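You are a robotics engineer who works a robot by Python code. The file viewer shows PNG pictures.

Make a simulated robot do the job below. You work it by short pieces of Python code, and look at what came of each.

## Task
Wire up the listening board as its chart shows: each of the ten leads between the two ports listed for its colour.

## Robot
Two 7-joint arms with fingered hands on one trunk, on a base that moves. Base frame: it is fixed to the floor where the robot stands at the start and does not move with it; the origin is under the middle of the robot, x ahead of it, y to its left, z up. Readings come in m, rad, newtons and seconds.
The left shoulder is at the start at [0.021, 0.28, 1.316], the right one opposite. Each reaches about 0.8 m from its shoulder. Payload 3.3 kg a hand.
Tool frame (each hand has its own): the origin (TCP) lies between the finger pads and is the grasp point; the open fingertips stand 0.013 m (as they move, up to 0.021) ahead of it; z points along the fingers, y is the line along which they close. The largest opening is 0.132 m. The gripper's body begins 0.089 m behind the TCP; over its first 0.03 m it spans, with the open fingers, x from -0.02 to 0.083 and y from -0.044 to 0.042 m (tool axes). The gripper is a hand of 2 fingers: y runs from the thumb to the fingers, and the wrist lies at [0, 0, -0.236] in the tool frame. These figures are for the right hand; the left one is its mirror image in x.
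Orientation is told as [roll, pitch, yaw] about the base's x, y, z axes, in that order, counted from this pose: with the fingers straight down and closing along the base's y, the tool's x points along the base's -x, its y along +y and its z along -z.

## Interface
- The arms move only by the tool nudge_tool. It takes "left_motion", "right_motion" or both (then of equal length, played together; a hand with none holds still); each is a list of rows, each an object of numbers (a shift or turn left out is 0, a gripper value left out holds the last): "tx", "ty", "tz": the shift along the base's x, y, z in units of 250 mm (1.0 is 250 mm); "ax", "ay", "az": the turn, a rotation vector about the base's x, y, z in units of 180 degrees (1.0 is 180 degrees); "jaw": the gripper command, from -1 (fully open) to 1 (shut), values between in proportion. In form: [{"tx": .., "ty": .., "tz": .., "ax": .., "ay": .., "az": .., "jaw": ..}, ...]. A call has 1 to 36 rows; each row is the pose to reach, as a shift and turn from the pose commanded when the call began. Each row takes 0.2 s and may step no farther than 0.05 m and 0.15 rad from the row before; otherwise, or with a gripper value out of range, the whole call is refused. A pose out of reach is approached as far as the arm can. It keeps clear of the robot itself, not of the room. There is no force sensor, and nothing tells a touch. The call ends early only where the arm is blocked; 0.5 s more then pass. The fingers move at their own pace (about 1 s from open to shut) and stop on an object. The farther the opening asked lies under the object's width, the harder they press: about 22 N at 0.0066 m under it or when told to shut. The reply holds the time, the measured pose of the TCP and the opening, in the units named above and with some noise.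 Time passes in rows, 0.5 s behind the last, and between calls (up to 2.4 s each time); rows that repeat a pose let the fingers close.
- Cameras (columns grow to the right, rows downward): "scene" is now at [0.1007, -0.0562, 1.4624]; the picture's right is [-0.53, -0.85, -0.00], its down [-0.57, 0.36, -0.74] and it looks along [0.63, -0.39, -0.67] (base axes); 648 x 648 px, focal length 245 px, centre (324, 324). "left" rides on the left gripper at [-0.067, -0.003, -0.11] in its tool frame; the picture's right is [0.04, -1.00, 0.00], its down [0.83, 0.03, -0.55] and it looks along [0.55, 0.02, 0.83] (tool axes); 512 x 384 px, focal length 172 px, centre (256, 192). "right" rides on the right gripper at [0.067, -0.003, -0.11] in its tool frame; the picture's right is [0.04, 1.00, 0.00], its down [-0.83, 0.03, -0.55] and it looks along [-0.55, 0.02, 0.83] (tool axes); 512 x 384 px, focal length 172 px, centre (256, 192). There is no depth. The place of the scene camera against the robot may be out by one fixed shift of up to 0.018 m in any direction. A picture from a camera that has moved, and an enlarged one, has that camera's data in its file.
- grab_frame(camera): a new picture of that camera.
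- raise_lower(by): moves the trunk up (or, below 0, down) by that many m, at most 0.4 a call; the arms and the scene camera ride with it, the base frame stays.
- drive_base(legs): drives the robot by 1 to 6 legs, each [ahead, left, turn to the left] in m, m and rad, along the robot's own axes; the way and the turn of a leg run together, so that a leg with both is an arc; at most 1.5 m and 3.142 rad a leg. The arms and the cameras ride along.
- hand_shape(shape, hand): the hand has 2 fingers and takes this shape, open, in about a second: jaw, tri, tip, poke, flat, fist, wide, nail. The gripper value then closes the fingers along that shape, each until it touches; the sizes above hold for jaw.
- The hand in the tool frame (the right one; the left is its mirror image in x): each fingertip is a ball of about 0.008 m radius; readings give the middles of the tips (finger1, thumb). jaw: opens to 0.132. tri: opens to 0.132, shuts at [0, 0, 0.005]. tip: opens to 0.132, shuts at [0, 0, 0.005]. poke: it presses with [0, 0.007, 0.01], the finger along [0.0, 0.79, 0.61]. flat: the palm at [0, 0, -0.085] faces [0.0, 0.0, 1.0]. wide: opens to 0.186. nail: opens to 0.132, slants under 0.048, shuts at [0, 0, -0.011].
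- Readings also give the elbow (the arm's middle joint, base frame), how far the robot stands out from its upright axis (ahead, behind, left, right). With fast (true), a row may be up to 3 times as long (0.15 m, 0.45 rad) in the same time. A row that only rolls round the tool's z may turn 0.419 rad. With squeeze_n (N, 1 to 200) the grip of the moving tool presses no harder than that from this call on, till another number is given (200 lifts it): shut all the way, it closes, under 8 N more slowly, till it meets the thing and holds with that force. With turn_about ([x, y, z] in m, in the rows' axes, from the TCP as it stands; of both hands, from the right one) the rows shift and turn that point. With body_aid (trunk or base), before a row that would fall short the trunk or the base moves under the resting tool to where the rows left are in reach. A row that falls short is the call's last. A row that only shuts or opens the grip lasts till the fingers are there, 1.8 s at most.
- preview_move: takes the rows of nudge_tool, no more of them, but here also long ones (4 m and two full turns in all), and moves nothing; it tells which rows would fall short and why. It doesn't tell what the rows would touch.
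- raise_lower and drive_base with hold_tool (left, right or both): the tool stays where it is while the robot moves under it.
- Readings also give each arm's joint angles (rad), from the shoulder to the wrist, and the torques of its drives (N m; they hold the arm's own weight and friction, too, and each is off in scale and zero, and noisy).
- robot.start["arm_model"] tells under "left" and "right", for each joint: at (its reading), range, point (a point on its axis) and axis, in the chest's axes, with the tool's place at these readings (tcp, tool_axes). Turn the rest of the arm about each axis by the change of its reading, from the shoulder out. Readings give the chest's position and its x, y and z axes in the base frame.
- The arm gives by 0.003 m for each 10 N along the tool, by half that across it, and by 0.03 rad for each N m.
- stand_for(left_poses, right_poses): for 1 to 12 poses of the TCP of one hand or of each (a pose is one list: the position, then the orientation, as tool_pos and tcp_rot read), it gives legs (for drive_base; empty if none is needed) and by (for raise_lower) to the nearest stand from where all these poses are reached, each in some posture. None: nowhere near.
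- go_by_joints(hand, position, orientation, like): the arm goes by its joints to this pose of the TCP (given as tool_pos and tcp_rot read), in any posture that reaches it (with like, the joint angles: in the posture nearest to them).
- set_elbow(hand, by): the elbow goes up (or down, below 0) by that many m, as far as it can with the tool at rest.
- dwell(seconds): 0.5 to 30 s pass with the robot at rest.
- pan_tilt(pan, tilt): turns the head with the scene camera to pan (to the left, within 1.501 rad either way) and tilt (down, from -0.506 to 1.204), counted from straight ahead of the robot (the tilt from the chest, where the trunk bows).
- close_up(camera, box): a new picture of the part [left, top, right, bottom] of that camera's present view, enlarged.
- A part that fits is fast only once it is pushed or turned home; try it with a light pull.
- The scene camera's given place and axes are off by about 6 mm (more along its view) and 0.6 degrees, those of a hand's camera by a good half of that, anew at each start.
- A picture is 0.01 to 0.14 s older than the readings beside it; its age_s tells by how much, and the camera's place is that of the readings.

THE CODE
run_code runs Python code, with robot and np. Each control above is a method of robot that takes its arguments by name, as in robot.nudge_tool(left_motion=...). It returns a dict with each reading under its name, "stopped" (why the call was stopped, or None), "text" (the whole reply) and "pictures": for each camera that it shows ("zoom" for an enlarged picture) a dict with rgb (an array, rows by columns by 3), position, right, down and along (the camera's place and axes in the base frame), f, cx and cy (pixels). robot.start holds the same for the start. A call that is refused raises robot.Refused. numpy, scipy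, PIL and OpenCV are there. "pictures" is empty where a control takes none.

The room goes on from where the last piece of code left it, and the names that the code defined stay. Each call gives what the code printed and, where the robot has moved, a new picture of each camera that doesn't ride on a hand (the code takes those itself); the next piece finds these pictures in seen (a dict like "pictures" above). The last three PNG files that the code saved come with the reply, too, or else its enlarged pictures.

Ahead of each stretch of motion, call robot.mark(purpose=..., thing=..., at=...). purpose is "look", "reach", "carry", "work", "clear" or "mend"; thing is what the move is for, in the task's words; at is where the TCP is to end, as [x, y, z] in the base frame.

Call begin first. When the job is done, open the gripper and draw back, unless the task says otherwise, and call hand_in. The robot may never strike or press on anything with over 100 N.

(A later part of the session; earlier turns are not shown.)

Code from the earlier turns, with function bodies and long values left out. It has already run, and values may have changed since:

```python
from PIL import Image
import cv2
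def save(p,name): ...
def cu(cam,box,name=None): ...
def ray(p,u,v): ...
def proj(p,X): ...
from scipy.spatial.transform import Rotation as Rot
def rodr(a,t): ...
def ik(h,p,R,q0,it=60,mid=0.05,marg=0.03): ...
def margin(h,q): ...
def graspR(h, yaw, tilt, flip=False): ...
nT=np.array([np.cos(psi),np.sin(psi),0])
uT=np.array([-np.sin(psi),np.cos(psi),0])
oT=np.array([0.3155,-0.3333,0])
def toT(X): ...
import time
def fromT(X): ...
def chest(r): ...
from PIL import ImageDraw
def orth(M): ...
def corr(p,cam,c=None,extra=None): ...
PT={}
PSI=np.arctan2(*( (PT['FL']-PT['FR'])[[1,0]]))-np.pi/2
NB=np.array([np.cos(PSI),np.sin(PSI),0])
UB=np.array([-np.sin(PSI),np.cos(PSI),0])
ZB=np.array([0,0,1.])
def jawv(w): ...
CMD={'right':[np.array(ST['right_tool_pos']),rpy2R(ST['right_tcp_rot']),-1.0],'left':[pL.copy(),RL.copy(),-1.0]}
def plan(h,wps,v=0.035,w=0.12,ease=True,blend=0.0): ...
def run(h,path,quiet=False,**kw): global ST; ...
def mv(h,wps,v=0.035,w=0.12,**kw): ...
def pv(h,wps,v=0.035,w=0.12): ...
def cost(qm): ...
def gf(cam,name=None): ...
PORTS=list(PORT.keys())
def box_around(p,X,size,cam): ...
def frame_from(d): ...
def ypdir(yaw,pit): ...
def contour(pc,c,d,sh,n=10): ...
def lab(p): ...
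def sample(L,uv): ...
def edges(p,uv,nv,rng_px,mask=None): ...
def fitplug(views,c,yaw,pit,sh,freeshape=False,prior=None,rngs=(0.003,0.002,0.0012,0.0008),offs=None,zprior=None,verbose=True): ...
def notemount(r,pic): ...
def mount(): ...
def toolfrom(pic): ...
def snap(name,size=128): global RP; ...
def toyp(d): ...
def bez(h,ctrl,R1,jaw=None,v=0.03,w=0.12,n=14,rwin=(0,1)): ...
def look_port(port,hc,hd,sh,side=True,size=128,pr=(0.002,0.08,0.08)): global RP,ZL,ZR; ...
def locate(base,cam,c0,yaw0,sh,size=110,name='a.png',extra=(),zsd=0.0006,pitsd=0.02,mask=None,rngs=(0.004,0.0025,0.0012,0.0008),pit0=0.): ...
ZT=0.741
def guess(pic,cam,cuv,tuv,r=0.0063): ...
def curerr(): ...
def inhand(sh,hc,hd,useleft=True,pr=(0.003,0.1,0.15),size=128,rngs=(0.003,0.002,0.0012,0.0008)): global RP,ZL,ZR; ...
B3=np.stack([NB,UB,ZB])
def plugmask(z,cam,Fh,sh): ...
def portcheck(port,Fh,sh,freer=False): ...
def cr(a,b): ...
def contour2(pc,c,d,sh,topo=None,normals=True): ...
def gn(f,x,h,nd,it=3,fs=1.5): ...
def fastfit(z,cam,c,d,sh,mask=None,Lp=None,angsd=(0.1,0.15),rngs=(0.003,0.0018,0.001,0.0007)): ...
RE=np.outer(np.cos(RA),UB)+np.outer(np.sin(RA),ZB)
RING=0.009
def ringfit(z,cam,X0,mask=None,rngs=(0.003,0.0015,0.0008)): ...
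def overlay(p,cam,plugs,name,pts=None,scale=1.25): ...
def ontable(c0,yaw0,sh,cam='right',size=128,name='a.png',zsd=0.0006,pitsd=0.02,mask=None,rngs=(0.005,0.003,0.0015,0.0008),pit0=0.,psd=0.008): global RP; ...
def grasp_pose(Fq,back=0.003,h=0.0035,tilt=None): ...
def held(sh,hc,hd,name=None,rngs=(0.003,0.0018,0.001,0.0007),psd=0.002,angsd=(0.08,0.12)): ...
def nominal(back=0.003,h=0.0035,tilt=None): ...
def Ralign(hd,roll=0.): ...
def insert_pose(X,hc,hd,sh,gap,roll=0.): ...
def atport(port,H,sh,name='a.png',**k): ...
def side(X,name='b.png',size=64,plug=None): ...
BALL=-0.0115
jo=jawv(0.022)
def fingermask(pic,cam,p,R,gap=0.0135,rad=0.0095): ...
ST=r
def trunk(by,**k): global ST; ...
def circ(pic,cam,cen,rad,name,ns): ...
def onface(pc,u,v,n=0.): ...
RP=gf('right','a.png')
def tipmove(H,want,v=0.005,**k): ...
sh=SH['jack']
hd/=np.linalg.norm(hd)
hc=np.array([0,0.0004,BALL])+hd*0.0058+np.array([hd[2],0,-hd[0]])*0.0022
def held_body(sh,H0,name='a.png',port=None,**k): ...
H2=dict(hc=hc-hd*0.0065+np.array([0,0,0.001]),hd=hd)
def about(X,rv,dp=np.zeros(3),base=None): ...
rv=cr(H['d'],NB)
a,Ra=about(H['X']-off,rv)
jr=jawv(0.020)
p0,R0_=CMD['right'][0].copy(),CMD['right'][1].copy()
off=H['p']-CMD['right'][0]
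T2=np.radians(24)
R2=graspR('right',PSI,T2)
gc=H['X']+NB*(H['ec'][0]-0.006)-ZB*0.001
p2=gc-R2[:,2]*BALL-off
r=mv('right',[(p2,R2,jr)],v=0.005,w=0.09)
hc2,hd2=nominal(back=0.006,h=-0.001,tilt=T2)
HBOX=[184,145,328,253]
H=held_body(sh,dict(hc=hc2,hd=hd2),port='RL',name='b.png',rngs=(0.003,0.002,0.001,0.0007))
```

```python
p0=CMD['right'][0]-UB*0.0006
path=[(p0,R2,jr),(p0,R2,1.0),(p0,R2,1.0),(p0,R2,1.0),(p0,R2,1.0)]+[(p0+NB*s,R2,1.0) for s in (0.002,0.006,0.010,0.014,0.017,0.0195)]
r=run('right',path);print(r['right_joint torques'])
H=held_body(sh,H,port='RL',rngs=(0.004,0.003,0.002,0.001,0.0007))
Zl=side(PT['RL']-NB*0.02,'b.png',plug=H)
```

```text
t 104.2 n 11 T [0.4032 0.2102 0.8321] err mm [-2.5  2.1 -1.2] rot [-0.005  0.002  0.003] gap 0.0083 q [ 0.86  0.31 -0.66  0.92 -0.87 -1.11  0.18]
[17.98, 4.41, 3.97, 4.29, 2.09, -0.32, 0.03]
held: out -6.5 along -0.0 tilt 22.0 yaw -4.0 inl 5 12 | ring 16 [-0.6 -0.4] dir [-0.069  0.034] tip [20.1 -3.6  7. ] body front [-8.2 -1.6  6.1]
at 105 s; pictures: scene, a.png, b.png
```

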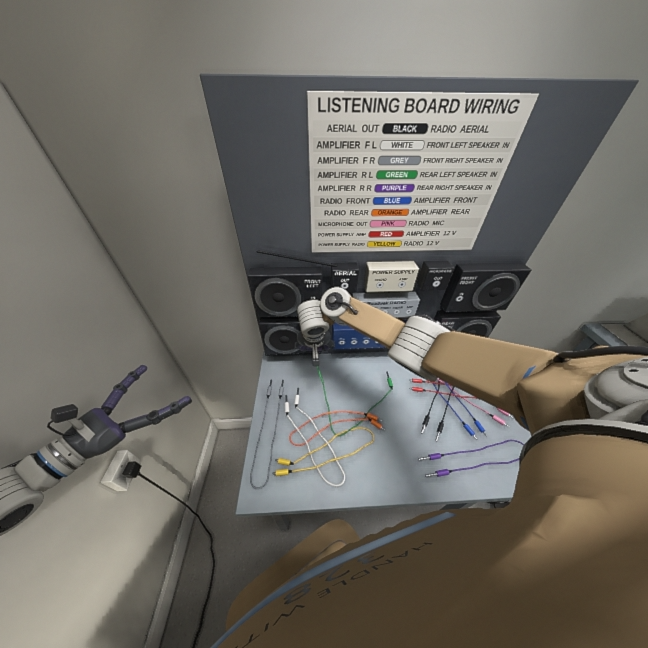

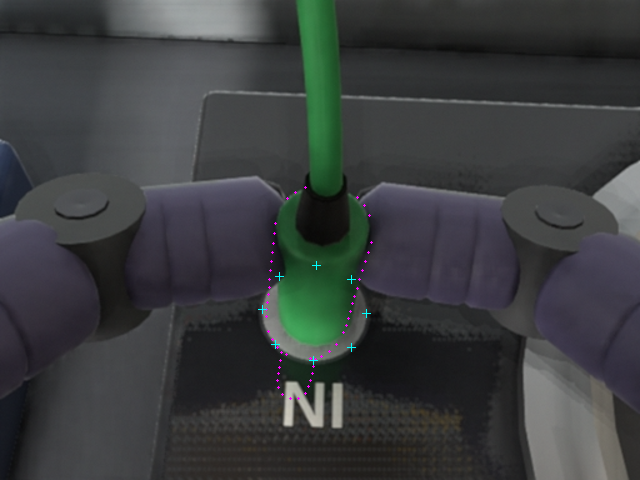

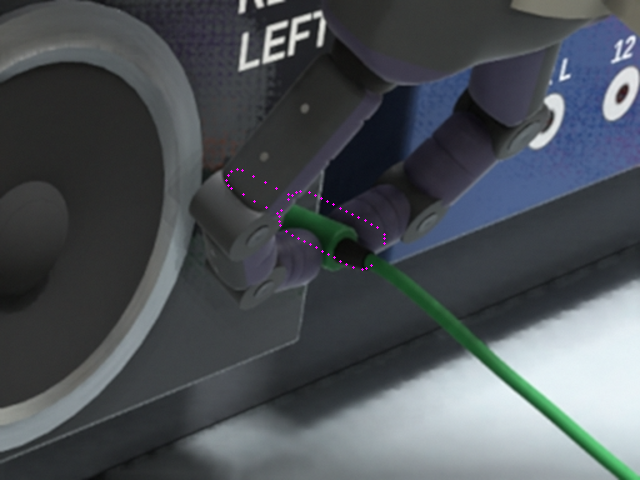

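```python
def depthfit(Z,cam,port,sh,gap0,mask=None,name='a.png',rngs=(0.002,0.0012,0.0007),verbose=True,X0=None):
    zc=corr(Z,cam);X0=PT[port] if X0 is None else X0;sc=zc['f']/((X0-zc['position'])@zc['along']);x=np.array([0,0,gap0]);shb=[sh[0],sh[1],sh[2],0.0001]
    cen=lambda x:X0+UB*x[0]+ZB*x[1]
    for rg in rngs:
        c=cen(x)-NB*(x[2]+sh[1]/2);uv1,nv1,topo=contour2(zc,c,NB,shb);topo['tip']=False;topo['pin']=None;uv1,nv1,topo=contour2(zc,c,NB,shb,topo)
        uv2=proj(zc,cen(x)+RE*RING);t=np.roll(uv2,-1,0)-np.roll(uv2,1,0);nv2=np.stack([t[:,1],-t[:,0]],1);nv2/=np.linalg.norm(nv2,axis=1)[:,None]
        m1=plugmask(Z,cam,dict(c=c,d=NB),[sh[0],sh[1],sh[2],max(x[2],0)+sh[2]+1e-4])
        E1,ok1=edges(Z,uv1,nv1,max(2,rg*sc),mask);E2,ok2=edges(Z,uv2,nv2,max(2,rg*sc),(lambda a,b:m1(a,b)|mask(a,b)) if mask else m1)
        f=lambda y:np.r_[((contour2(zc,cen(y)-NB*(y[2]+sh[1]/2),NB,shb,topo,False)-E1)*nv1).sum(1)[ok1]/0.7,((proj(zc,cen(y)+RE*RING)-E2)*nv2).sum(1)[ok2]/0.7,y[:2]/0.002,(y[2]-gap0)/0.01]
        x,r0,Hh=gn(f,x,[1e-5]*3,ok1.sum()+ok2.sum(),fs=max(1.5,rg*sc*0.4))
    c=cen(x)-NB*(x[2]+sh[1]/2);n1,n2=ok1.sum(),ok2.sum()
    if verbose:print(port,'gap %.1f mm'%(x[2]*1000),'port off',np.round(x[:2]*1000,1),'inl body %d/%d ring %d/%d'%((abs(r0[:n1])<1.5).sum(),n1,(abs(r0[n1:n1+n2])<1.5).sum(),n2))
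    if name:overlay(Z,cam,[(c,NB,shb)],name,pts=[cen(x)+RING*e for e in RE[::4]])
    return dict(gap=x[2],X=cen(x),c=c)
def seat(port,sh,gap0=0.,name='a.png',gapf=None,rngs=(0.002,0.0012,0.0007),X0=None):
    Z=cu('right',HBOX);p,R=toolfrom(Z)
    D_=depthfit(Z,'right',port,sh,gap0,fingermask(Z,'right',p,R,gap=gapf or sh[0]+0.007),name,rngs,X0=X0);D_.update(p=p,R=R,z=Z);return D_
D_=seat('RL',sh)
cu('right',[226,190,286,235],'c.png');
```

```text
RL gap -0.5 mm port off [-0.5 -0.4] inl body 11/23 ring 32/32
at 105 s; pictures: a.png, c.png
```

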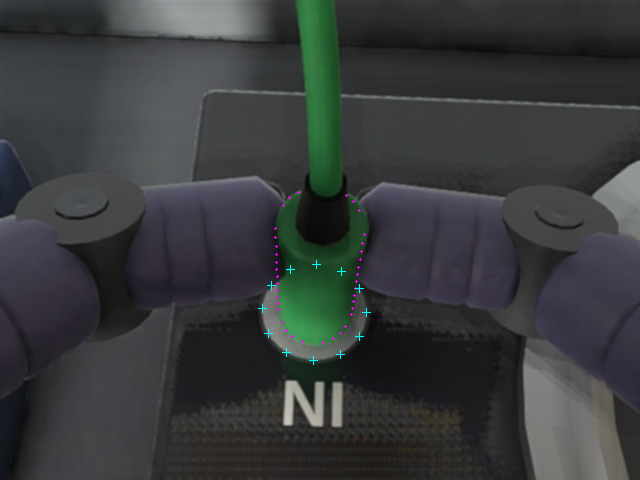

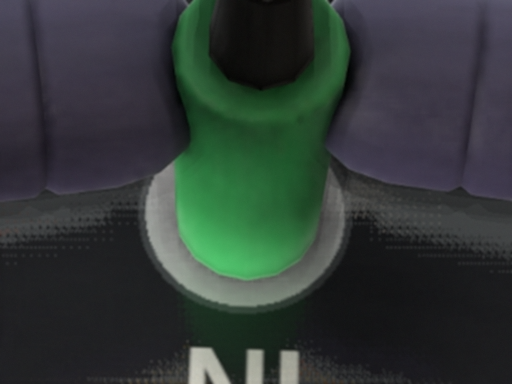

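```python
p0=CMD['right'][0].copy()
r=run('right',[(p0-NB*0.003,R2,1.0),(p0-NB*0.0058,R2,1.0)]);print(r['right_joint torques'])
D_=seat('RL',sh)
if D_['gap']<0.0005:
    robot.mark(purpose='clear',thing='green plug in REAR LEFT speaker IN',at=(p0-NB*0.04+ZB*0.04).tolist())
    p1=p0-NB*0.004
    r=run('right',[(p1,R2,1.0),(p1,R2,jr),(p1,R2,jr)]);print(r['right_joint torques'])
    D_=seat('RL',sh,name='b.png',gapf=0.018)
zs=cu('scene',[240,340,420,520],'c.png')
```

```text
t 105.2 n 2 T [0.4024 0.2103 0.8337] err mm [2.1 0.2 0.4] rot [-0.005  0.001  0.   ] gap 0.008 q [ 0.86  0.32 -0.65  0.94 -0.88 -1.12  0.19]
[12.85, 1.54, 2.86, 3.8, 0.16, -0.12, 0.08]
RL gap -0.8 mm port off [-1.3 -0.7] inl body 19/23 ring 32/32
t 106.4 n 3 T [0.4028 0.2089 0.833 ] err mm [ 0.2 -0.6 -0.3] rot [-0.003  0.002  0.003] gap 0.0195 q [ 0.86  0.32 -0.65  0.94 -0.88 -1.12  0.18]
[13.74, 2.03, 3.11, 3.68, 0.53, -0.16, 0.06]
RL gap -0.6 mm port off [-0.3  0.4] inl body 32/38 ring 33/33
at 106 s; pictures: scene, a.png, b.png, c.png
```

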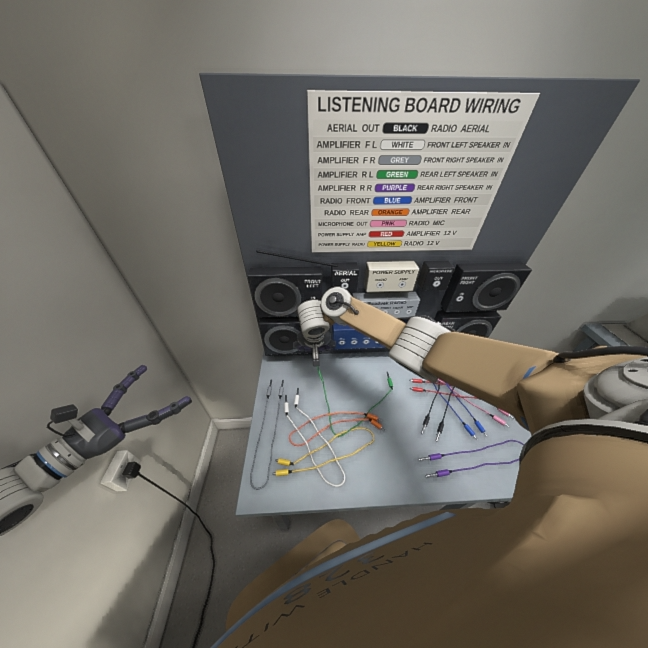

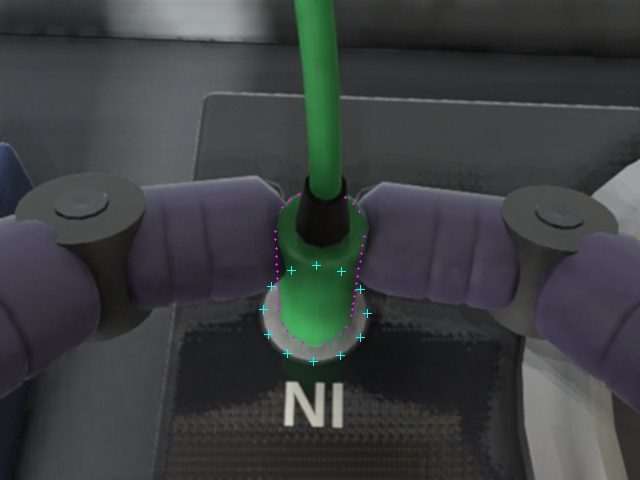

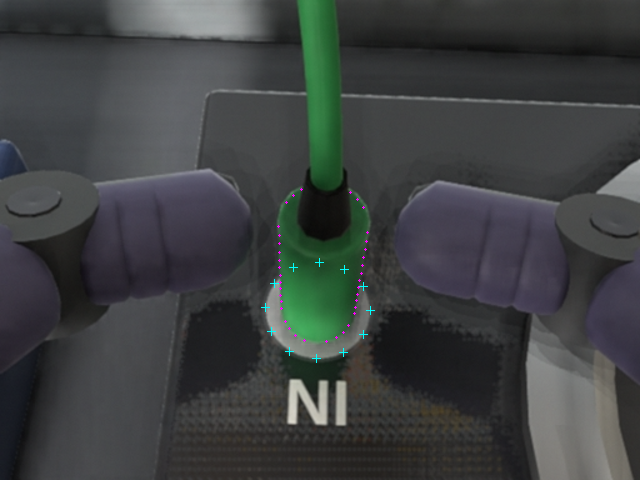

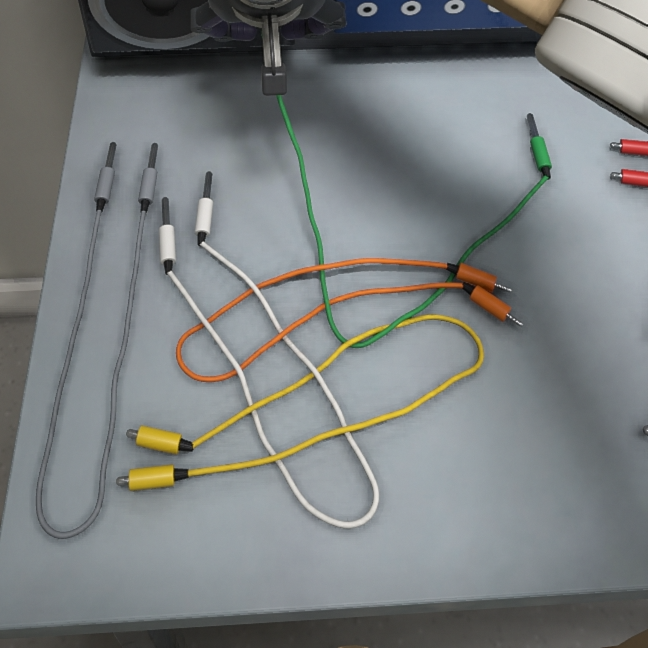

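```python
for k in PORTS:
    print(k,np.round(toT(PT[k]),4),end='; ')
print()
def handR(tilt,roll): return rodr(NB,roll)@graspR('right',PSI,tilt)
print('right lean check',B3@handR(0.1,0.7)[:,2])
c_,Rc_=chest(ST)
def qual(p,R,Hc,q0s=None):
    bq,bm=None,-9
    for q0 in q0s or ([0.6,0.4,-0.5,1.3,-0.5,-0.8,0.2],[0.0,1.1,-0.3,1.6,-0.6,-0.2,0.4]):
        q,e=ik('right',Rc_.T@(p-np.array([c_[0],c_[1],Hc])),Rc_.T@R,np.array(q0),it=35)
        m=min(margin('right',q).min(),q[3]-0.2) if e<1e-3 else -e*10
        if m>bm:bq,bm=q,m
    return bq,bm
t=time.time()
for k in ['aFL','aRL','aFRONT','aFR','RR','FL','rAER','rFRONT','rMIC','FR','aerial','psradio','mic']:
    out=[]
    for roll in (0.25,0.7,1.1):
        s=''
        for Hc in (1.24,1.28,1.33,1.39):
            R=handR(np.radians(6),roll);m1=qual(PT[k]-NB*0.035-R[:,2]*BALL,R,Hc)[1]
            s+=' %5.2f'%m1
        out.append(s)
    print('%8s'%k,' |'.join(out))
print(time.time()-t)
```

```text
aerial [0.4196 0.1246 1.0628]; psradio [0.4189 0.0298 1.0627]; psamp [ 0.4184 -0.03    1.0627]; mic [ 0.4177 -0.1248  1.0625]; FL [0.4202 0.2096 1.0099]; FR [ 0.4173 -0.2097  1.0093]; RL [0.4199 0.2101 0.845 ]; RR [ 0.4169 -0.2094  0.8446]; aFL [0.4195 0.1201 0.8429]; aRL [0.4191 0.0801 0.8429]; a12 [0.4188 0.0401 0.8429]; aFRONT [0.4186 0.0001 0.8426]; aREAR [ 0.4184 -0.0398  0.8426]; aRR [ 0.418  -0.0797  0.8426]; aFR [ 0.4181 -0.1197  0.8423]; rAER [0.4193 0.0718 0.9666]; r12 [0.419  0.0359 0.9666]; rFRONT [ 0.4187 -0.      0.9666]; rREAR [ 0.4183 -0.0359  0.9667]; rMIC [ 0.4182 -0.0719  0.9665]; 
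right lean check [ 0.0998  0.641  -0.761 ]
     aFL   0.23  0.28  0.26  0.00 |  0.52  0.55  0.30 -0.24 |  0.46  0.07 -0.33 -0.76
     aRL   0.24  0.29  0.29  0.17 |  0.52  0.54  0.30 -0.26 |  0.41 -0.06 -0.38 -0.81
  aFRONT   0.26  0.31  0.34  0.17 |  0.56  0.45  0.11 -0.38 | -0.02 -0.26 -0.58 -1.00
     aFR   0.26  0.41  0.26 -0.19 |  0.25 -0.15 -0.42 -0.76 | -0.54 -0.78 -1.08 -1.49
      RR   0.27  0.18 -0.19 -0.59 | -0.49 -0.63 -0.82 -1.13 | -1.09 -1.32 -1.61 -1.98
      FL   0.16  0.18  0.17  0.19 |  0.36  0.40  0.44  0.49 |  0.62  0.65  0.67  0.55
    rAER   0.17  0.20  0.23  0.28 |  0.37  0.43  0.49  0.56 |  0.66  0.69  0.56  0.14
  rFRONT   0.13  0.18  0.22  0.30 |  0.32  0.40  0.49  0.50 |  0.70  0.61  0.41 -0.18
    rMIC   0.08  0.15  0.21  0.31 |  0.29  0.42  0.53  0.33 |  0.51  0.35 -0.13 -0.47
      FR   0.03  0.18  0.31  0.29 |  0.02 -0.02 -0.25 -0.45 | -0.49 -0.57 -0.73 -1.02
  aerial   0.11  0.14  0.18  0.21 |  0.28  0.33  0.39  0.45 |  0.57  0.61  0.65  0.69
 psradio   0.03  0.07  0.14  0.21 |  0.18  0.25  0.34  0.44 |  0.50  0.58  0.66  0.63
     mic   0.03  0.03  0.03  0.15 |  0.59  0.14  0.35  0.42 |  0.22  0.39 -0.01 -0.23
8.569020748138428
at 106 s; pictures: none, as the robot has not moved
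```

```python
def scene_plug(z,cuv,tuv,sh,cam='scene',free=False,verbose=True):
    c0,y0=guess(z,cam,cuv,tuv,sh[0])
    Fq=fastfit(z,cam,c0,ypdir(y0,0),sh,None,Lp=np.diag([1/0.004,1/0.004,1/0.0003]),angsd=(0.2,0.01),rngs=(0.003,0.0015,0.001))
    if verbose:print('T',toT(Fq['c']),'yaw-board %.2f'%(Fq['yaw']-PSI),'inl',Fq['inl'],Fq['tot'])
    return Fq
def topview(name='a.png',nr=(0.0,0.46),ur=(-0.42,0.42),s=1100,marks=(),src=None):
    """the head picture redrawn on the table plane; up = towards the board, left = left"""
    base=gf('scene');bc=corr(base,'scene')
    W=int((ur[1]-ur[0])*s);Hh=int((nr[1]-nr[0])*s);uu,nn=np.meshgrid(ur[1]-(np.arange(W)+.5)/s,nr[1]-(np.arange(Hh)+.5)/s)
    X=oT+nn[...,None]*nT+uu[...,None]*uT+ZB*(ZT+0.005);uv=proj(bc,X)
    l,t=np.floor(uv.reshape(-1,2).min(0));rr,b=np.ceil(uv.reshape(-1,2).max(0));out=np.zeros((Hh,W,3),np.uint8)
    nx=int(np.ceil((rr-l)/150));ny=int(np.ceil((b-t)/150))
    for i in range(nx):
        for j in range(ny):
            bx=[max(0,l+(rr-l)*i/nx-2),max(0,t+(b-t)*j/ny-2),min(648,l+(rr-l)*(i+1)/nx+2),min(648,t+(b-t)*(j+1)/ny+2)]
            z=cu('scene',bx);w=proj(corr(z,'scene'),X).astype(np.float32)-0.5;ok=(w[...,0]>=0)&(w[...,0]<647)&(w[...,1]>=0)&(w[...,1]<647)
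            im=cv2.remap(np.asarray(z['rgb']).astype(np.uint8),w[...,0],w[...,1],cv2.INTER_LINEAR);out[ok]=im[ok]
    im=Image.fromarray(out);dr=ImageDraw.Draw(im)
    px=lambda n,u:((ur[1]-u)*s,(nr[1]-n)*s)
    for n in np.arange(np.ceil(nr[0]/0.05)*0.05,nr[1],0.05):
        x,y=px(n,ur[1]);dr.line([0,y,6,y],fill=(255,255,0));dr.text((8,y-5),'%.2f'%n,fill=(255,255,0))
        for u in np.arange(np.ceil(ur[0]/0.05)*0.05,ur[1],0.05):
            x,y=px(n,u);dr.point([(x,y),(x+1,y),(x,y+1),(x+1,y+1)],fill=(255,255,255))
    for u in np.arange(np.ceil(ur[0]/0.05)*0.05,ur[1],0.05):
        x,y=px(nr[1],u);dr.line([x,0,x,6],fill=(255,255,0));dr.text((x-12,8),'%.2f'%u,fill=(255,255,0))
    for poly in marks:dr.line([px(*toT(P)[:2]) for P in poly],fill=(255,0,255))
    im.save(name);global TV;TV=dict(nr=nr,ur=ur,s=s);return im
def tv(x,y,z=None): return fromT((TV['nr'][1]-y/TV['s'],TV['ur'][1]-x/TV['s'],ZT+0.0063 if z is None else z))
def foot(c,yaw,back=0.006):
    d=ypdir(yaw,0);y=cr(ZB,d);g=c-d*back;return [g+d*a+y*b for a,b in((.011,.05),(.011,-.05),(-.011,-.05),(-.011,.05),(.011,.05))]
W0=scene_plug(zs,(167,245),(165,198),sh);W1=scene_plug(zs,(205,216),(208,173),sh)
GR0=scene_plug(zs,(104,184),(112,144),sh);GR1=scene_plug(zs,(148,185),(153,144),sh);GN1=scene_plug(zs,(540,153),(530,115),sh)
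topview(nr=(0.0,0.44),ur=(-0.1,0.42),s=1500,marks=[foot(W0['c'],W0['yaw']),foot(W1['c'],W1['yaw']),foot(GN1['c'],GN1['yaw'])]);
```

```text
T [0.2519 0.3004 0.7473] yaw-board 0.11 inl 46 53
T [0.2754 0.2706 0.7473] yaw-board -0.08 inl 48 53
T [0.3113 0.3591 0.7473] yaw-board -0.09 inl 41 53
T [0.3083 0.3211 0.7473] yaw-board -0.09 inl 41 53
T [ 0.3221 -0.0323  0.7473] yaw-board -0.00 inl 47 53
at 106 s; pictures: a.png
```

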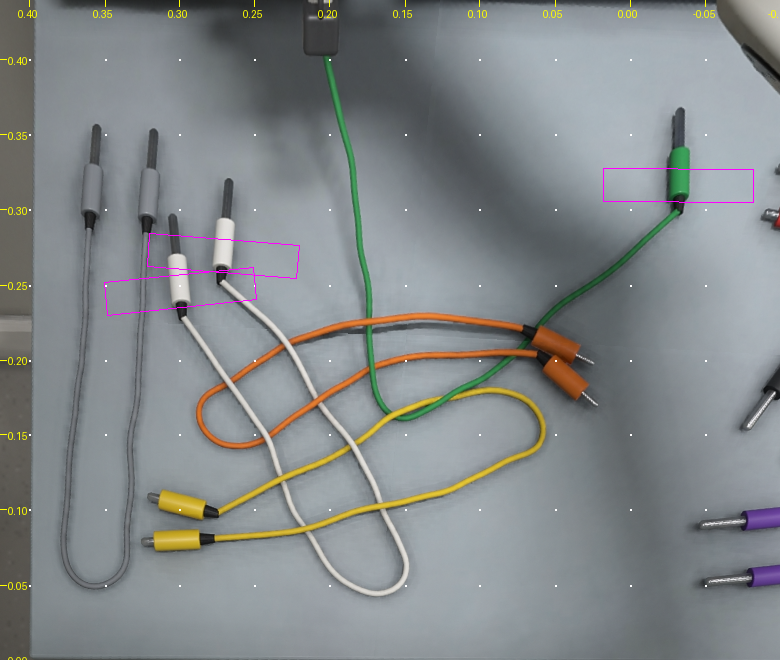

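```python
TILT=np.radians(11)
def qinfo(p,R,Hs=(1.22,1.25,1.277,1.31)):
    for Hc in Hs:
        q,m=qual(p,R,Hc);print(Hc,np.round(q,2),round(m,2))
cN=W1['c']-UB*0.022
tcp,Rg=grasp_pose(dict(c=cN,yaw=W1['yaw']),back=0.006,h=0.001);qinfo(tcp,Rg)
tcp,Rg=grasp_pose(GR1,back=0.006,h=0.001);qinfo(tcp,Rg,(1.16,1.19,1.22,1.25))
R=handR(np.radians(6),-0.6);qinfo(PT['aFL']-NB*0.035-R[:,2]*BALL,R)
```

```text
1.22 [ 0.59  0.07 -0.3   1.1  -0.94 -1.47  0.18] 0.48
1.25 [ 0.65  0.13 -0.5   0.96 -0.9  -1.27  0.27] 0.53
1.277 [ 0.74  0.15 -0.75  0.8  -0.87 -1.04  0.4 ] 0.55
1.31 [ 0.69  0.09 -0.69  0.67 -0.58 -1.02  0.09] 0.47
1.16 [ 0.94 -0.05 -0.4   0.68 -0.88 -1.39  0.2 ] 0.35
1.19 [ 0.93 -0.06 -0.47  0.6  -0.71 -1.29  0.08] 0.34
1.22 [ 0.9  -0.1  -0.48  0.5  -0.44 -1.21 -0.15] 0.3
1.25 [ 0.95 -0.21 -0.35  0.2  -0.   -1.03 -0.59] -0.03
1.22 [ 1.07  0.1  -0.53  0.42 -0.3  -1.7  -0.68] 0.22
1.25 [ 1.06  0.04 -0.59  0.29 -0.   -1.58 -0.9 ] -0.06
1.277 [ 0.99  0.06 -0.6   0.36 -0.   -1.57 -0.88] -0.2
1.31 [ 1.03  0.   -0.61  0.12 -0.   -1.4  -0.85] -0.35
at 106 s; pictures: none, as the robot has not moved
```

```python
jp=jawv(0.056)
Rg=graspR('right',W1['yaw'],TILT)
gp=fromT((0.279,0.2888,ZT+0.0115));tipP=np.array([0,0.036,0.004])
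pp=gp-Rg@tipP;hov=pp+ZB*0.022
p0,R0_,_=CMD['right'];a=p0-R0_[:,2]*0.03+ZB*0.005
robot.mark(purpose='reach',thing='white lead, first plug',at=pp.tolist())
wps=[(a,R0_,jawv(0.03),0.012)]
sv=CMD['right'];CMD['right']=[a,R0_,jawv(0.03)];wps+=[(p,R,jp) for p,R,j in bez('right',[a-NB*0.04+UB*0.03+ZB*0.01,hov+ZB*0.07+UB*0.02,hov],Rg)];CMD['right']=sv
r=mv('right',wps,v=0.025);print(r['right_fingertips'])
W1=ontable(W1['c'],W1['yaw'],sh,size=170,name=None)
W0=ontable(W0['c'],W0['yaw'],sh,size=170,name=None)
p,R=toolfrom(RP)
overlay(W1['z'],'right',[(W0['c'],W0['d'],sh),(W1['c'],W1['d'],sh)],'a.png',pts=[gp]+[p+R@np.array(x) for x in r['right_fingertips']]);save(RP,'b.png')
```

```text
t 109.0 n 11 T [0.273  0.2537 0.7789] err mm [-1.9  1.5  0.5] rot [-0.004  0.002  0.001] gap 0.0552 q [ 0.66  0.11 -0.45  1.   -1.01 -1.34  0.35]
[[0.0003, 0.0358, -0.0062], [-0.0006, -0.0369, -0.0061]]
plug T [0.2736 0.271  0.7486] yaw-board -0.078 pit 0.005 inl 48 51 53
plug T [0.2505 0.3004 0.7482] yaw-board 0.106 pit 0.011 inl 47 50 53
at 109 s; pictures: scene, a.png, b.png
```

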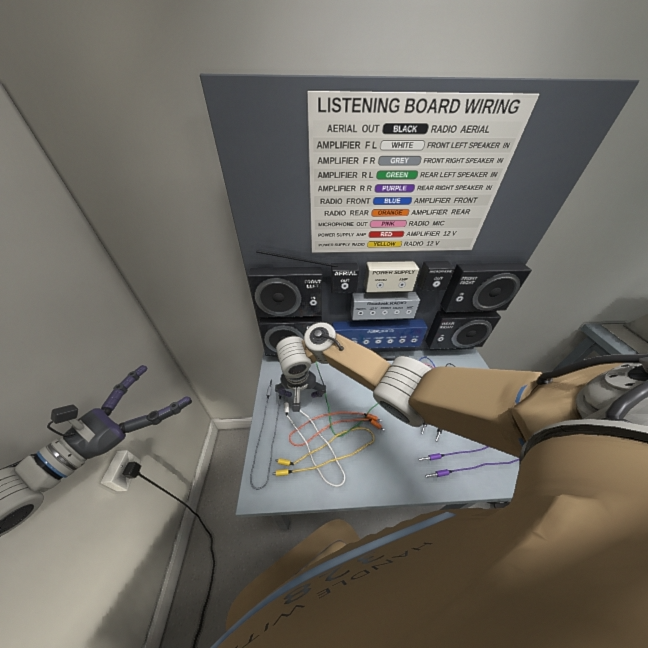

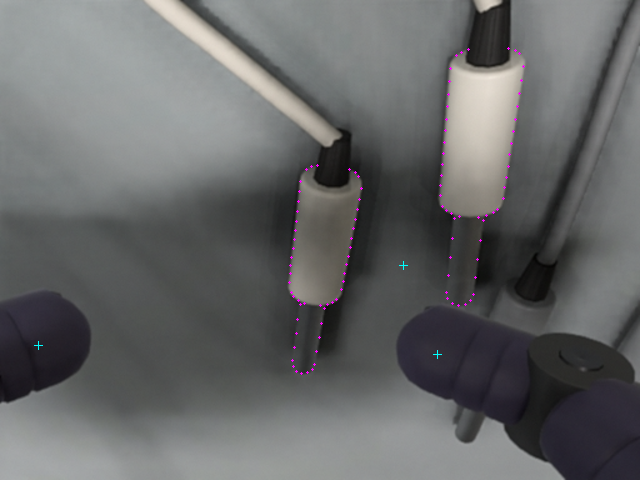

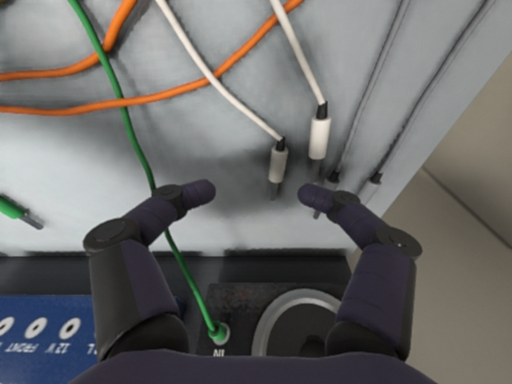

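```python
err=toolfrom(RP)[0]-CMD['right'][0];yv=Rg[:,1]
gp=W1['c']+yv*0.0175+ypdir(W1['yaw'],0)*0.003;gp[2]=ZT+0.013
pp=gp-Rg@np.array([0,0.0358,-0.0062])-err
cN=W1['c']-yv*0.021;cN[2]=ZT+0.0063
tcp,_=grasp_pose(dict(c=cN,yaw=W1['yaw']),back=0.006,h=0.001);hov=tcp-Rg[:,2]*0.022-err
robot.mark(purpose='work',thing='white plug: roll it clear of its twin',at=(pp-yv*0.025).tolist())
path=plan('right',[(pp,Rg,jp,0.012),(pp-yv*0.025,Rg,jp,0.008),(pp-yv*0.022+ZB*0.016,Rg,jp,0.012)])
r=run('right',path+[(hov+ZB*0.002,Rg,jo),(hov,Rg,jo),(hov,Rg,jo),(hov,Rg,jo)]);print(r['right_fingertips'])
robot.mark(purpose='reach',thing='white lead, first plug',at=tcp.tolist())
RP=gf('right','b.png');z=cu('right',[176,110,336,230],'a.png')
```

```text
t 112.1 n 13 T [0.2662 0.2496 0.7589] err mm [-0.8 -0.5  0.8] rot [ 0.002 -0.     0.004] gap 0.0217 q [ 0.64  0.13 -0.52  0.99 -0.93 -1.27  0.33]
[[0.0001, 0.0145, -0.0126], [0.0004, -0.02, -0.0128]]
at 112 s; pictures: scene, b.png, a.png
```

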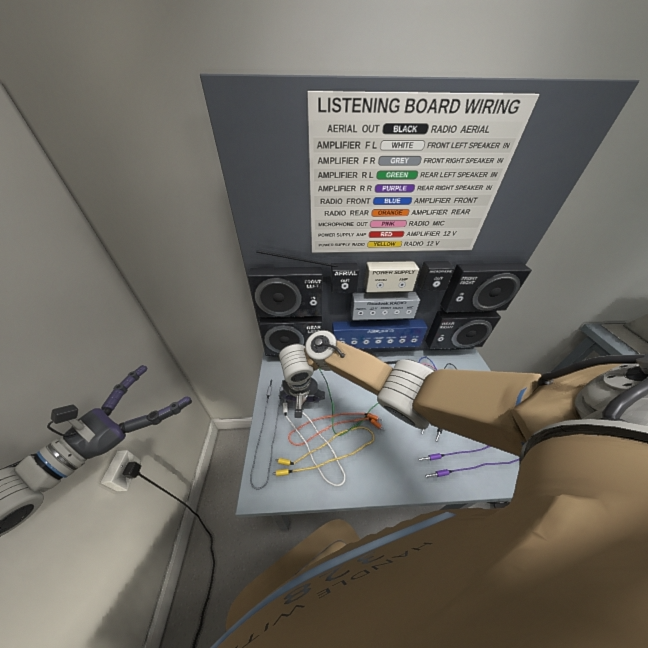

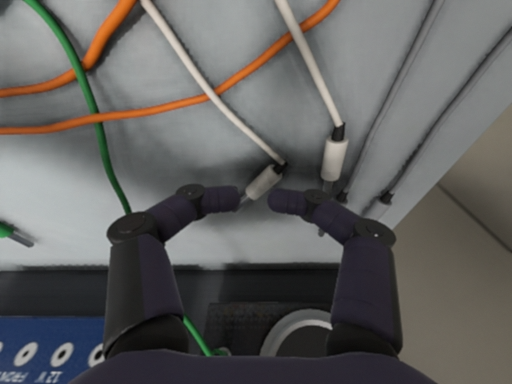

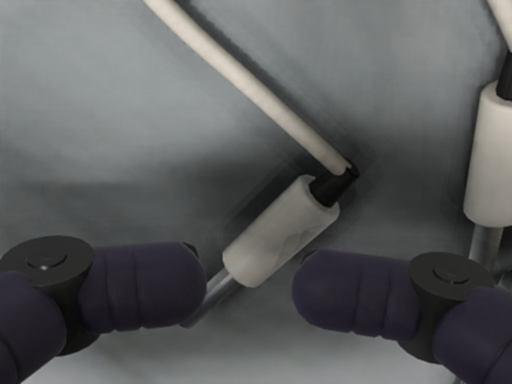

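```python
c0,y0=guess(z,'right',(283,230),(186,324));p,R=toolfrom(RP)
W1=ontable(c0,y0,sh,mask=lambda zz:fingermask(zz,'right',p,R,gap=0.018),zsd=0.0005)
def drawfoot(pic,cam,polys,name,scale=1.5):
    pc=corr(pic,cam);im=Image.fromarray(np.asarray(pic['rgb']).astype(np.uint8));im=im.resize((int(im.width*scale),int(im.height*scale)),Image.BICUBIC);dr=ImageDraw.Draw(im)
    for poly in polys:dr.line([tuple(proj(pc,P)*scale) for P in poly],fill=(255,0,255))
    im.save(name)
zz=cu('right',[116,70,396,280]);drawfoot(zz,'right',[foot(W1['c'],W1['yaw'])],'b.png')
tcp,Rg=grasp_pose(W1,back=0.006,h=0.001);qinfo(tcp,Rg,(1.277,))
```

```text
plug T [0.27   0.255  0.7482] yaw-board -0.707 pit 0.003 inl 41 44 46
1.277 [ 0.77  0.   -0.6   0.6  -0.64 -1.22  0.7 ] 0.4
at 112 s; pictures: a.png, b.png
```

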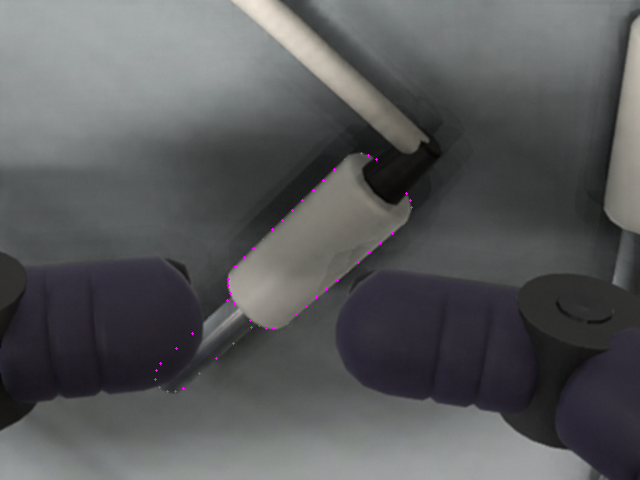

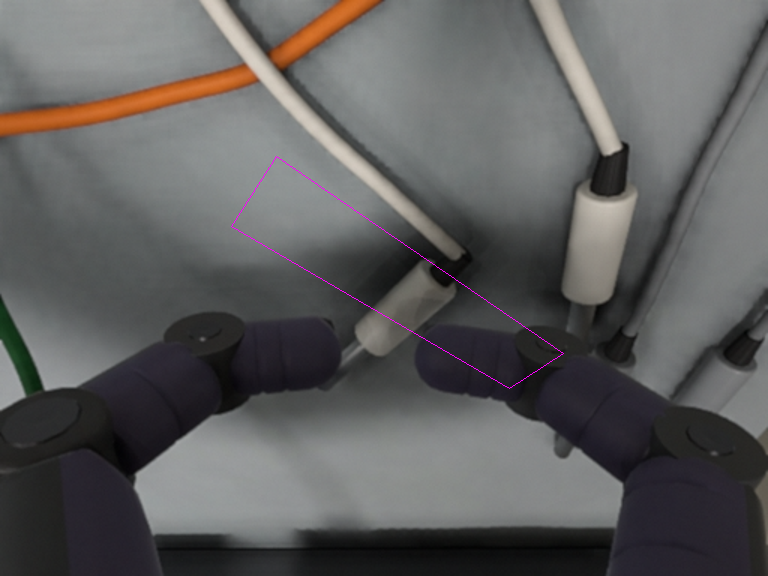

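```python
def hover_to(Fq,back=0.006,up=0.022,tilt=None,v=0.015,w=0.12):
    tcp,Rg=grasp_pose(Fq,back=back,h=0.001,tilt=tilt);err=toolfrom(RP)[0]-CMD['right'][0]
    return mv('right',[(tcp-Rg[:,2]*up-err,Rg,jo)],v=v,w=w)
def relook(Fq,sh,**k):
    global RP
    RP=gf('right');p,R=toolfrom(RP);c=Fq['c'].copy()
    return ontable(c,Fq['yaw'],sh,mask=lambda zz:fingermask(zz,'right',p,R,gap=0.018),zsd=0.0008,pitsd=0.01,pit0=0.008,rngs=(0.003,0.0015,0.0008),**k)
def pick(Fq,sh,back=0.006,tilt=None,press=0.002,lift=(0,0,0.024),sq=22,zc=None):
    global HBOX
    Fq=dict(Fq);c=Fq['c'].copy();c[2]=min(c[2],ZT+sh[0]+0.0008) if zc is None else zc;Fq['c']=c
    hh=0.0078-sh[0]
    tcp,Rg=grasp_pose(Fq,back=back,h=hh,tilt=tilt);err=toolfrom(RP)[0]-CMD['right'][0];pd=tcp-err-ZB*press;j=CMD['right'][2]
    path=plan('right',[(pd-Rg[:,2]*0.007,Rg,j,0.010),(pd,Rg,j,0.0045)]);path+=[(pd,Rg,1.0),(pd,Rg,1.0),(pd,Rg,1.0)]
    r=run('right',path,squeeze_n=sq)
    HBOX=[184,155,328,263]
    H=held(sh,*nominal(back=back,h=hh,tilt=tilt),'a.png')
    L=np.array(lift,float)
    r=run('right',[(pd+ZB*0.005,Rg,1.0),(pd+ZB*0.012+(L-ZB*L[2])*0.25,Rg,1.0),(pd+L*0.75,Rg,1.0),(pd+L,Rg,1.0)])
    return held(sh,H['hc'],H['hd'],'b.png')
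r=hover_to(W1)
W1=relook(W1,sh,name='c.png')
H=pick(W1,sh)
```

```text
t 113.9 n 7 T [0.2642 0.2627 0.76  ] err mm [0.5 2.  1.6] rot [-0.001  0.005  0.001] gap 0.021 q [ 0.68 -0.   -0.46  0.82 -0.6  -1.42  0.61]
plug T [0.2696 0.2563 0.7493] yaw-board -0.701 pit 0.000 inl 48 53 53
t 116.1 n 8 T [0.2681 0.259  0.7361] err mm [ 0.1 -0.1  0.8] rot [-0.     0.005 -0.002] gap 0.0106 q [ 0.72 -0.01 -0.53  0.67 -0.52 -1.29  0.56]
held: out -1.0 along 5.1 y 0.0 mm tilt 11.1 yaw 2.1 inl 36 37 39
t 117.3 n 4 T [0.2668 0.2586 0.7589] err mm [-1.2 -0.  -0.4] rot [-0.     0.005 -0.004] gap 0.007 q [ 0.68  0.   -0.45  0.83 -0.61 -1.42  0.6 ]
held: out 4.5 along 9.5 y 0.7 mm tilt 10.8 yaw 2.3 inl 29 36 38
at 117 s; pictures: scene, c.png, a.png, b.png
```

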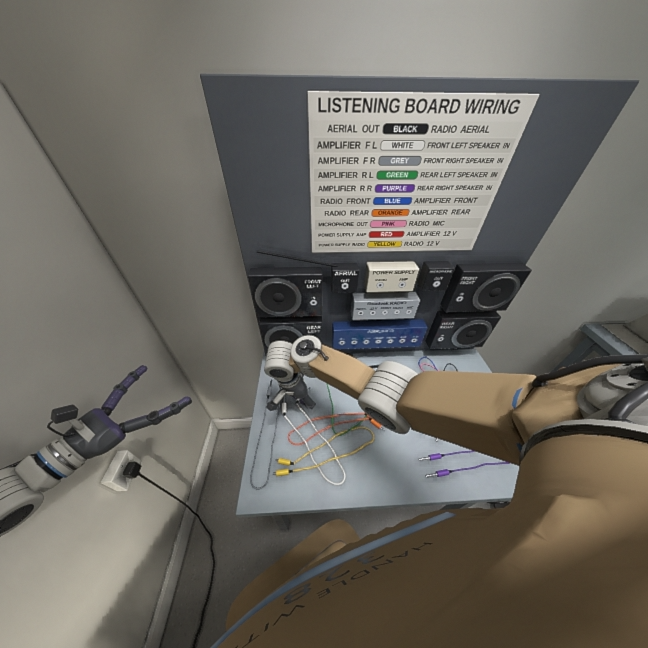

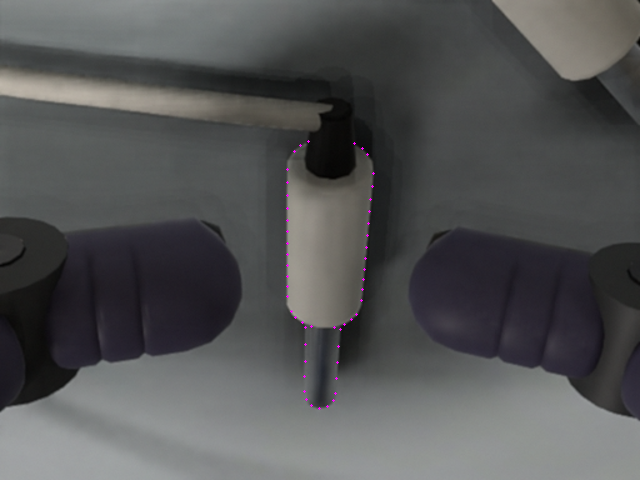

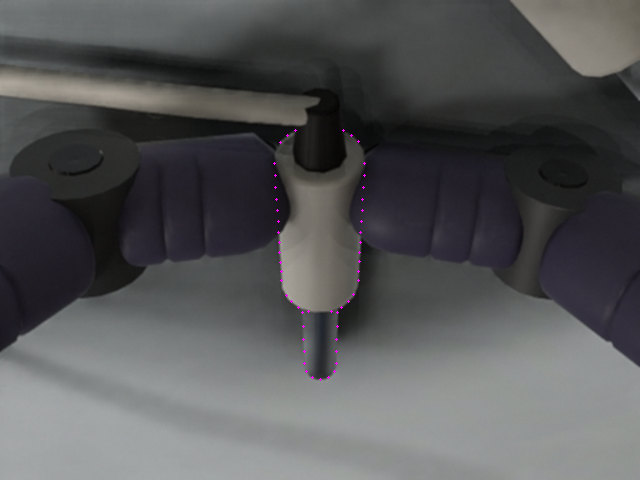

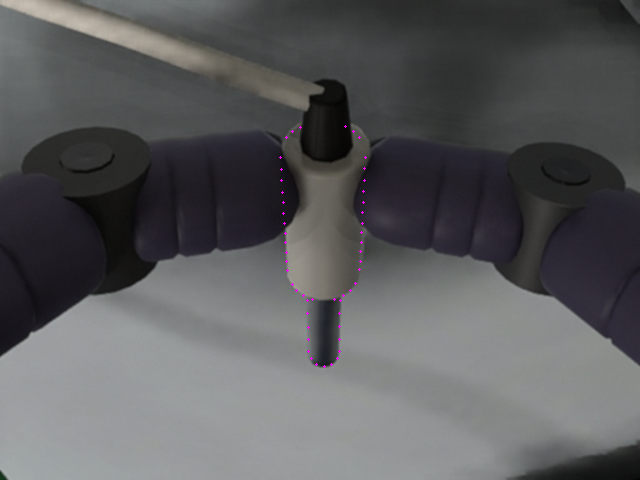

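```python
RP=gf('right');p,R=toolfrom(RP);pc=corr(H['z'],'right')
for uv in ((87,157),(565,172)):
    o,d=ray(pc,uv[0]/1.25,uv[1]/1.25);o=R.T@(o-p);d=R.T@d;print(o+d*(0.011-o[0])/d[0])
def handmask(pic,cam,p,R,gap,c=None):
    pc=corr(pic,cam);C=[];RR=[]
    for sg in(1,-1):
        ch=[((gap,BALL),0.0095),((gap+0.023,BALL-0.005),0.0105)]
        if cam!='right':
            if sg!=np.sign((pc['position']-p)@R[:,1]):continue
            ch=[((gap,BALL),0.0105),((gap+0.023,BALL-0.005),0.0135),((gap+0.043,BALL-0.028),0.0145),((0.04,-0.09),0.014)]
        for (a,ra),(b,rb_) in zip(ch[:-1],ch[1:]):
            for s in np.linspace(0,1,7):
                X=p+R@np.array([0,sg*(a[0]+(b[0]-a[0])*s),a[1]+(b[1]-a[1])*s]);C.append(proj(pc,X));RR.append((ra+(rb_-ra)*s)*pc['f']/((X-pc['position'])@pc['along']))
    C=np.array(C);RR=np.array(RR)
    return lambda uv,nv:(np.linalg.norm(uv[:,None]-C[None],axis=2)<RR).any(1)
def multifit(views,c,d,sh,cm,Lp,angsd=(0.1,0.15),rngs=(0.003,0.0018,0.001,0.0007)):
    """views: (pic, corrected camera, mask, offset sd or None)"""
    k=[i for i,v in enumerate(views) if v[3]];x=np.r_[c,toyp(d),np.zeros(2*len(k))];x0=x.copy();x0[:3]=cm
    def cam(i,y):
        pc=views[i][1]
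        if i not in k:return pc
        j=5+2*k.index(i);q=dict(pc);q['position']=pc['position']+pc['right']*y[j]+pc['down']*y[j+1];return q
    for rg in rngs:
        M=[]
        for i,v in enumerate(views):
            pc=cam(i,x);sc=pc['f']/((x[:3]-pc['position'])@pc['along']);uv,nv,topo=contour2(pc,x[:3],ypdir(x[3],x[4]),sh);E,ok=edges(v[0],uv,nv,max(2,rg*sc),v[2]);M.append((E,nv,ok,topo))
        osd=np.repeat([views[i][3] for i in k],2)
        f=lambda y:np.concatenate([((contour2(cam(i,y),y[:3],ypdir(y[3],y[4]),sh,m[3],False)-m[0])*m[1]).sum(1)[m[2]]/1.0 for i,m in enumerate(M)]+[Lp@(y[:3]-x0[:3]),(y[3:5]-x0[3:5])/angsd,y[5:]/osd])
        nd=sum(m[2].sum() for m in M);x,r0,Hh=gn(f,x,[1e-5]*3+[1e-4]*2+[1e-5]*(2*len(k)),nd,it=2,fs=max(1.2,rg*1500))
    inl=[];i0=0
    for m in M:n=m[2].sum();inl.append('%d/%d'%((abs(r0[i0:i0+n])<1.3).sum(),n));i0+=n
    return dict(c=x[:3],yaw=x[3],pit=x[4],d=ypdir(x[3],x[4]),sh=sh,inl=inl,cams=[cam(i,x) for i in range(len(views))],offs=x[5:],nin=[int(s.split('/')[0]) for s in inl])
def ov(z,pc,plugs,name,pts=(),scale=1.25):
    im=Image.fromarray(np.asarray(z['rgb']).astype(np.uint8));im=im.resize((int(im.width*scale),int(im.height*scale)),Image.BICUBIC);dr=ImageDraw.Draw(im)
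    for c,d,s_ in plugs:
        for u,v in contour2(pc,c,d,s_)[0]*scale:dr.ellipse([u-1,v-1,u+1,v+1],fill=(255,0,255))
    for X in pts:
        u,v=proj(pc,X)*scale;dr.line([u-3,v,u+3,v],fill=(0,255,255));dr.line([u,v-3,u,v+3],fill=(0,255,255))
    if name:im.save(name)
    return im
def pair(ims,name):
    W=sum(i.width for i in ims);im=Image.new('RGB',(W,max(i.height for i in ims)));x=0
    for i in ims:im.paste(i,(x,0));x+=i.width
    im.save(name)
def measure(G,port=None,left=True,name='a.png',rngs=(0.003,0.0018,0.001,0.0007),notip=False,side='left'):
    """G: dict(sh, along, out, hd): the grip.  Fits the held plug (and the port's ring) in the hand and side pictures"""
    sh=G['sh'];Z=cu('right',HBOX);p,R=toolfrom(Z);hd=G['hd'];dn=np.array([hd[2],0,-hd[0]]);dn/=np.linalg.norm(dn)
    cm=p+R@(np.array([0,0.0004,BALL])+hd*G['along']+dn*G['out']);Lp=np.stack([R@hd/G.get('sa',0.0007),R@dn/G.get('so',0.0005),R[:,1]/0.001])
    c0=p+R@G['hc'] if 'hc' in G else cm;d0=R@hd;zc=corr(Z,'right');m2=handmask(Z,'right',p,R,sh[0]+0.0065);X=None;mR=m2
    if port:
        m1=plugmask(Z,'right',dict(c=c0,d=d0),[sh[0]+0.001,sh[1],sh[2]+0.001,sh[3]+0.001]);X,rr,nin=ringfit(Z,'right',PT[port],lambda a,b:m1(a,b)|m2(a,b))
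        uvp=proj(zc,X);rp=(0.0105 if notip else 0.0052)*zc['f']/((X-zc['position'])@zc['along']);ax=proj(zc,c0+d0*0.03)-proj(zc,c0);ax/=np.linalg.norm(ax)
        uf=proj(zc,c0+d0*(sh[1]/2+0.007))
        mR=lambda a,b:m2(a,b)|(((a-uf)@ax>0)&((np.linalg.norm(a-uvp,axis=1)<rp)|(((a-uvp)@ax>0)&notip)))
    views=[(Z,zc,mR,None)];txt=''
    if left:
        Zl=cu(side,box_around(corr(gf(side),side),c0+d0*0.02,64 if side=='left' else 60,side));lc=corr(Zl,side);mL=handmask(Zl,side,p,R,sh[0]+0.0065);osd=0.002;XL=None
        if port:
            m3=plugmask(Zl,side,dict(c=c0,d=d0),[sh[0]+0.001,sh[1],sh[2]+0.001,sh[3]]);XL,rr,nl=ringfit(Zl,side,PT[port],lambda a,b:m3(a,b)|mL(a,b),rngs=(0.004,0.002,0.001));txt=' ringL %d %s'%(nl,np.round(B3@(XL-PT[port])*1000,1)[1:])
            if nl>=20:lc=dict(lc);lc['position']=lc['position']+(X-XL);osd=0.0003
            mL0=mL
            if notip:
                ul=proj(lc,X);axl=proj(lc,c0+d0*0.03)-proj(lc,c0);axl/=np.linalg.norm(axl);rl=0.004*lc['f']/((X-lc['position'])@lc['along']);mL=lambda a,b:mL0(a,b)|((a-ul)@axl>-rl)
        views.append((Zl,lc,mL,osd))
    Fh=multifit(views,c0,d0,sh,cm,Lp,rngs=rngs)
    hc,hd=R.T@(Fh['c']-p),R.T@Fh['d'];dn=np.array([hd[2],0,-hd[0]]);o=hc-np.array([0,0,BALL]);Fh.update(hc=hc,hd=hd,p=p,R=R,z=Z,X=X,out=o@dn,along=o@hd,tilt=np.arctan2(hd[2],-hd[0]))
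    s='out %.1f along %.1f y %.1f tilt %.1f yaw %.1f inl %s offs %s'%(o@dn*1000,o@hd*1000,o[1]*1000,np.degrees(Fh['tilt']),np.degrees(hd[1]),Fh['inl'],np.round(Fh['offs']*1000,1))
    if port:
        Fh['e']=B3@(Fh['c']+Fh['d']*(sh[1]/2+sh[3])-X);Fh['ec']=B3@(Fh['c']-X);s+='\n   ring %d %s%s dir %s tip %s'%(nin,np.round(B3@(X-PT[port])*1000,1)[1:],txt,np.round(B3@Fh['d'],3)[1:],np.round(Fh['e']*1000,1))
    print(s)
    pts_=[X+RING*e for e in RE[::6]] if port else []
    if name:pair([ov(v[0],pc,[(Fh['c'],Fh['d'],sh)],None,pts_,1.1 if v[0]['rgb'].shape[1]==512 else 0.65) for v,pc in zip(views,Fh['cams'])],name)
    G['hc'],G['hd']=hc,hd
    return Fh
G=dict(sh=sh,along=0.0062,out=0.0022,hd=H['hd'])
t=time.time();H=measure(G);print(time.time()-t)
```

```text
[ 0.011  -0.031  -0.0193]
[ 0.011   0.0319 -0.0193]
out 2.2 along 6.3 y 0.8 tilt 11.1 yaw 1.8 inl ['33/36', '37/40'] offs [ 0.6 -0.1]
1.779585361480713
at 117 s; pictures: a.png
```

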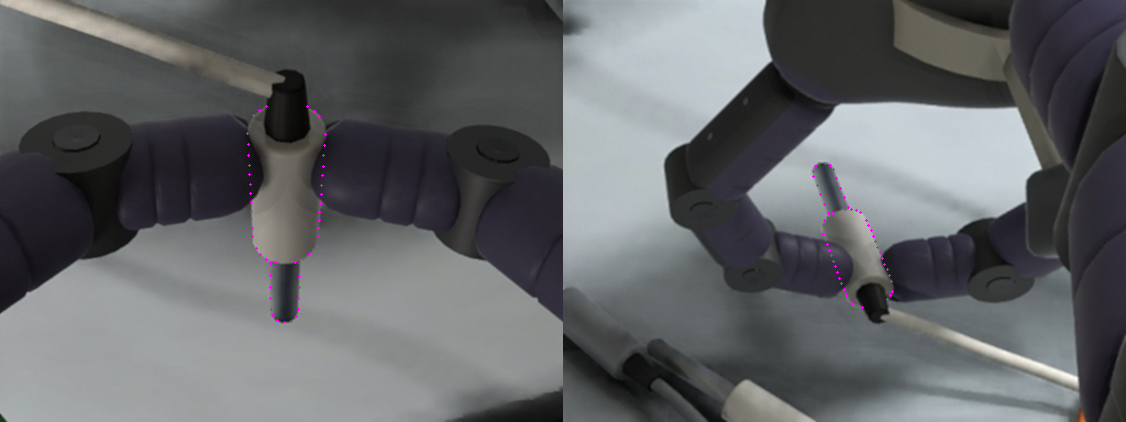

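```python
def pre_pose(port,G,gap,roll,X=None): return insert_pose(PT[port] if X is None else X,G['hc'],G['hd'],G['sh'],gap,roll)
ROLL=0.35
pi,Ri=pre_pose('aFL',G,0.010,ROLL);err=H['p']-CMD['right'][0]
robot.mark(purpose='carry',thing='white lead to AMPLIFIER F L',at=(pi+NB*0.038).tolist())
p0=CMD['right'][0];wps=bez('right',[p0+ZB*0.13,pi-NB*0.04+ZB*0.02,pi],Ri)
print(pv('right',wps,v=0.022,w=0.1))
r=mv('right',wps,v=0.022,w=0.1)
H=measure(G,'aFL')
```

```text
every row is in reach
right fingertips at the last pose, as now bent (base frame): [[0.698, -0.35, 0.848], [0.689, -0.371, 0.84]]
t 120.2 n 12 T [0.3645 0.1239 0.8342] err mm [ 2.8 -0.   0.1] rot [ 0.001  0.003 -0.002] gap 0.0064 q [ 0.55  0.08  0.72  1.21 -1.18 -1.49 -0.51]
out 3.4 along 8.1 y 0.2 tilt 10.1 yaw 1.6 inl ['19/26', '14/18'] offs [ 0.6 -0.2]
   ring 39 [-0.4 -1.1] ringL 48 [1.9 1.9] dir [-0.01   0.014] tip [-6.9 -0.3 -0.2]
at 120 s; pictures: scene, a.png
```

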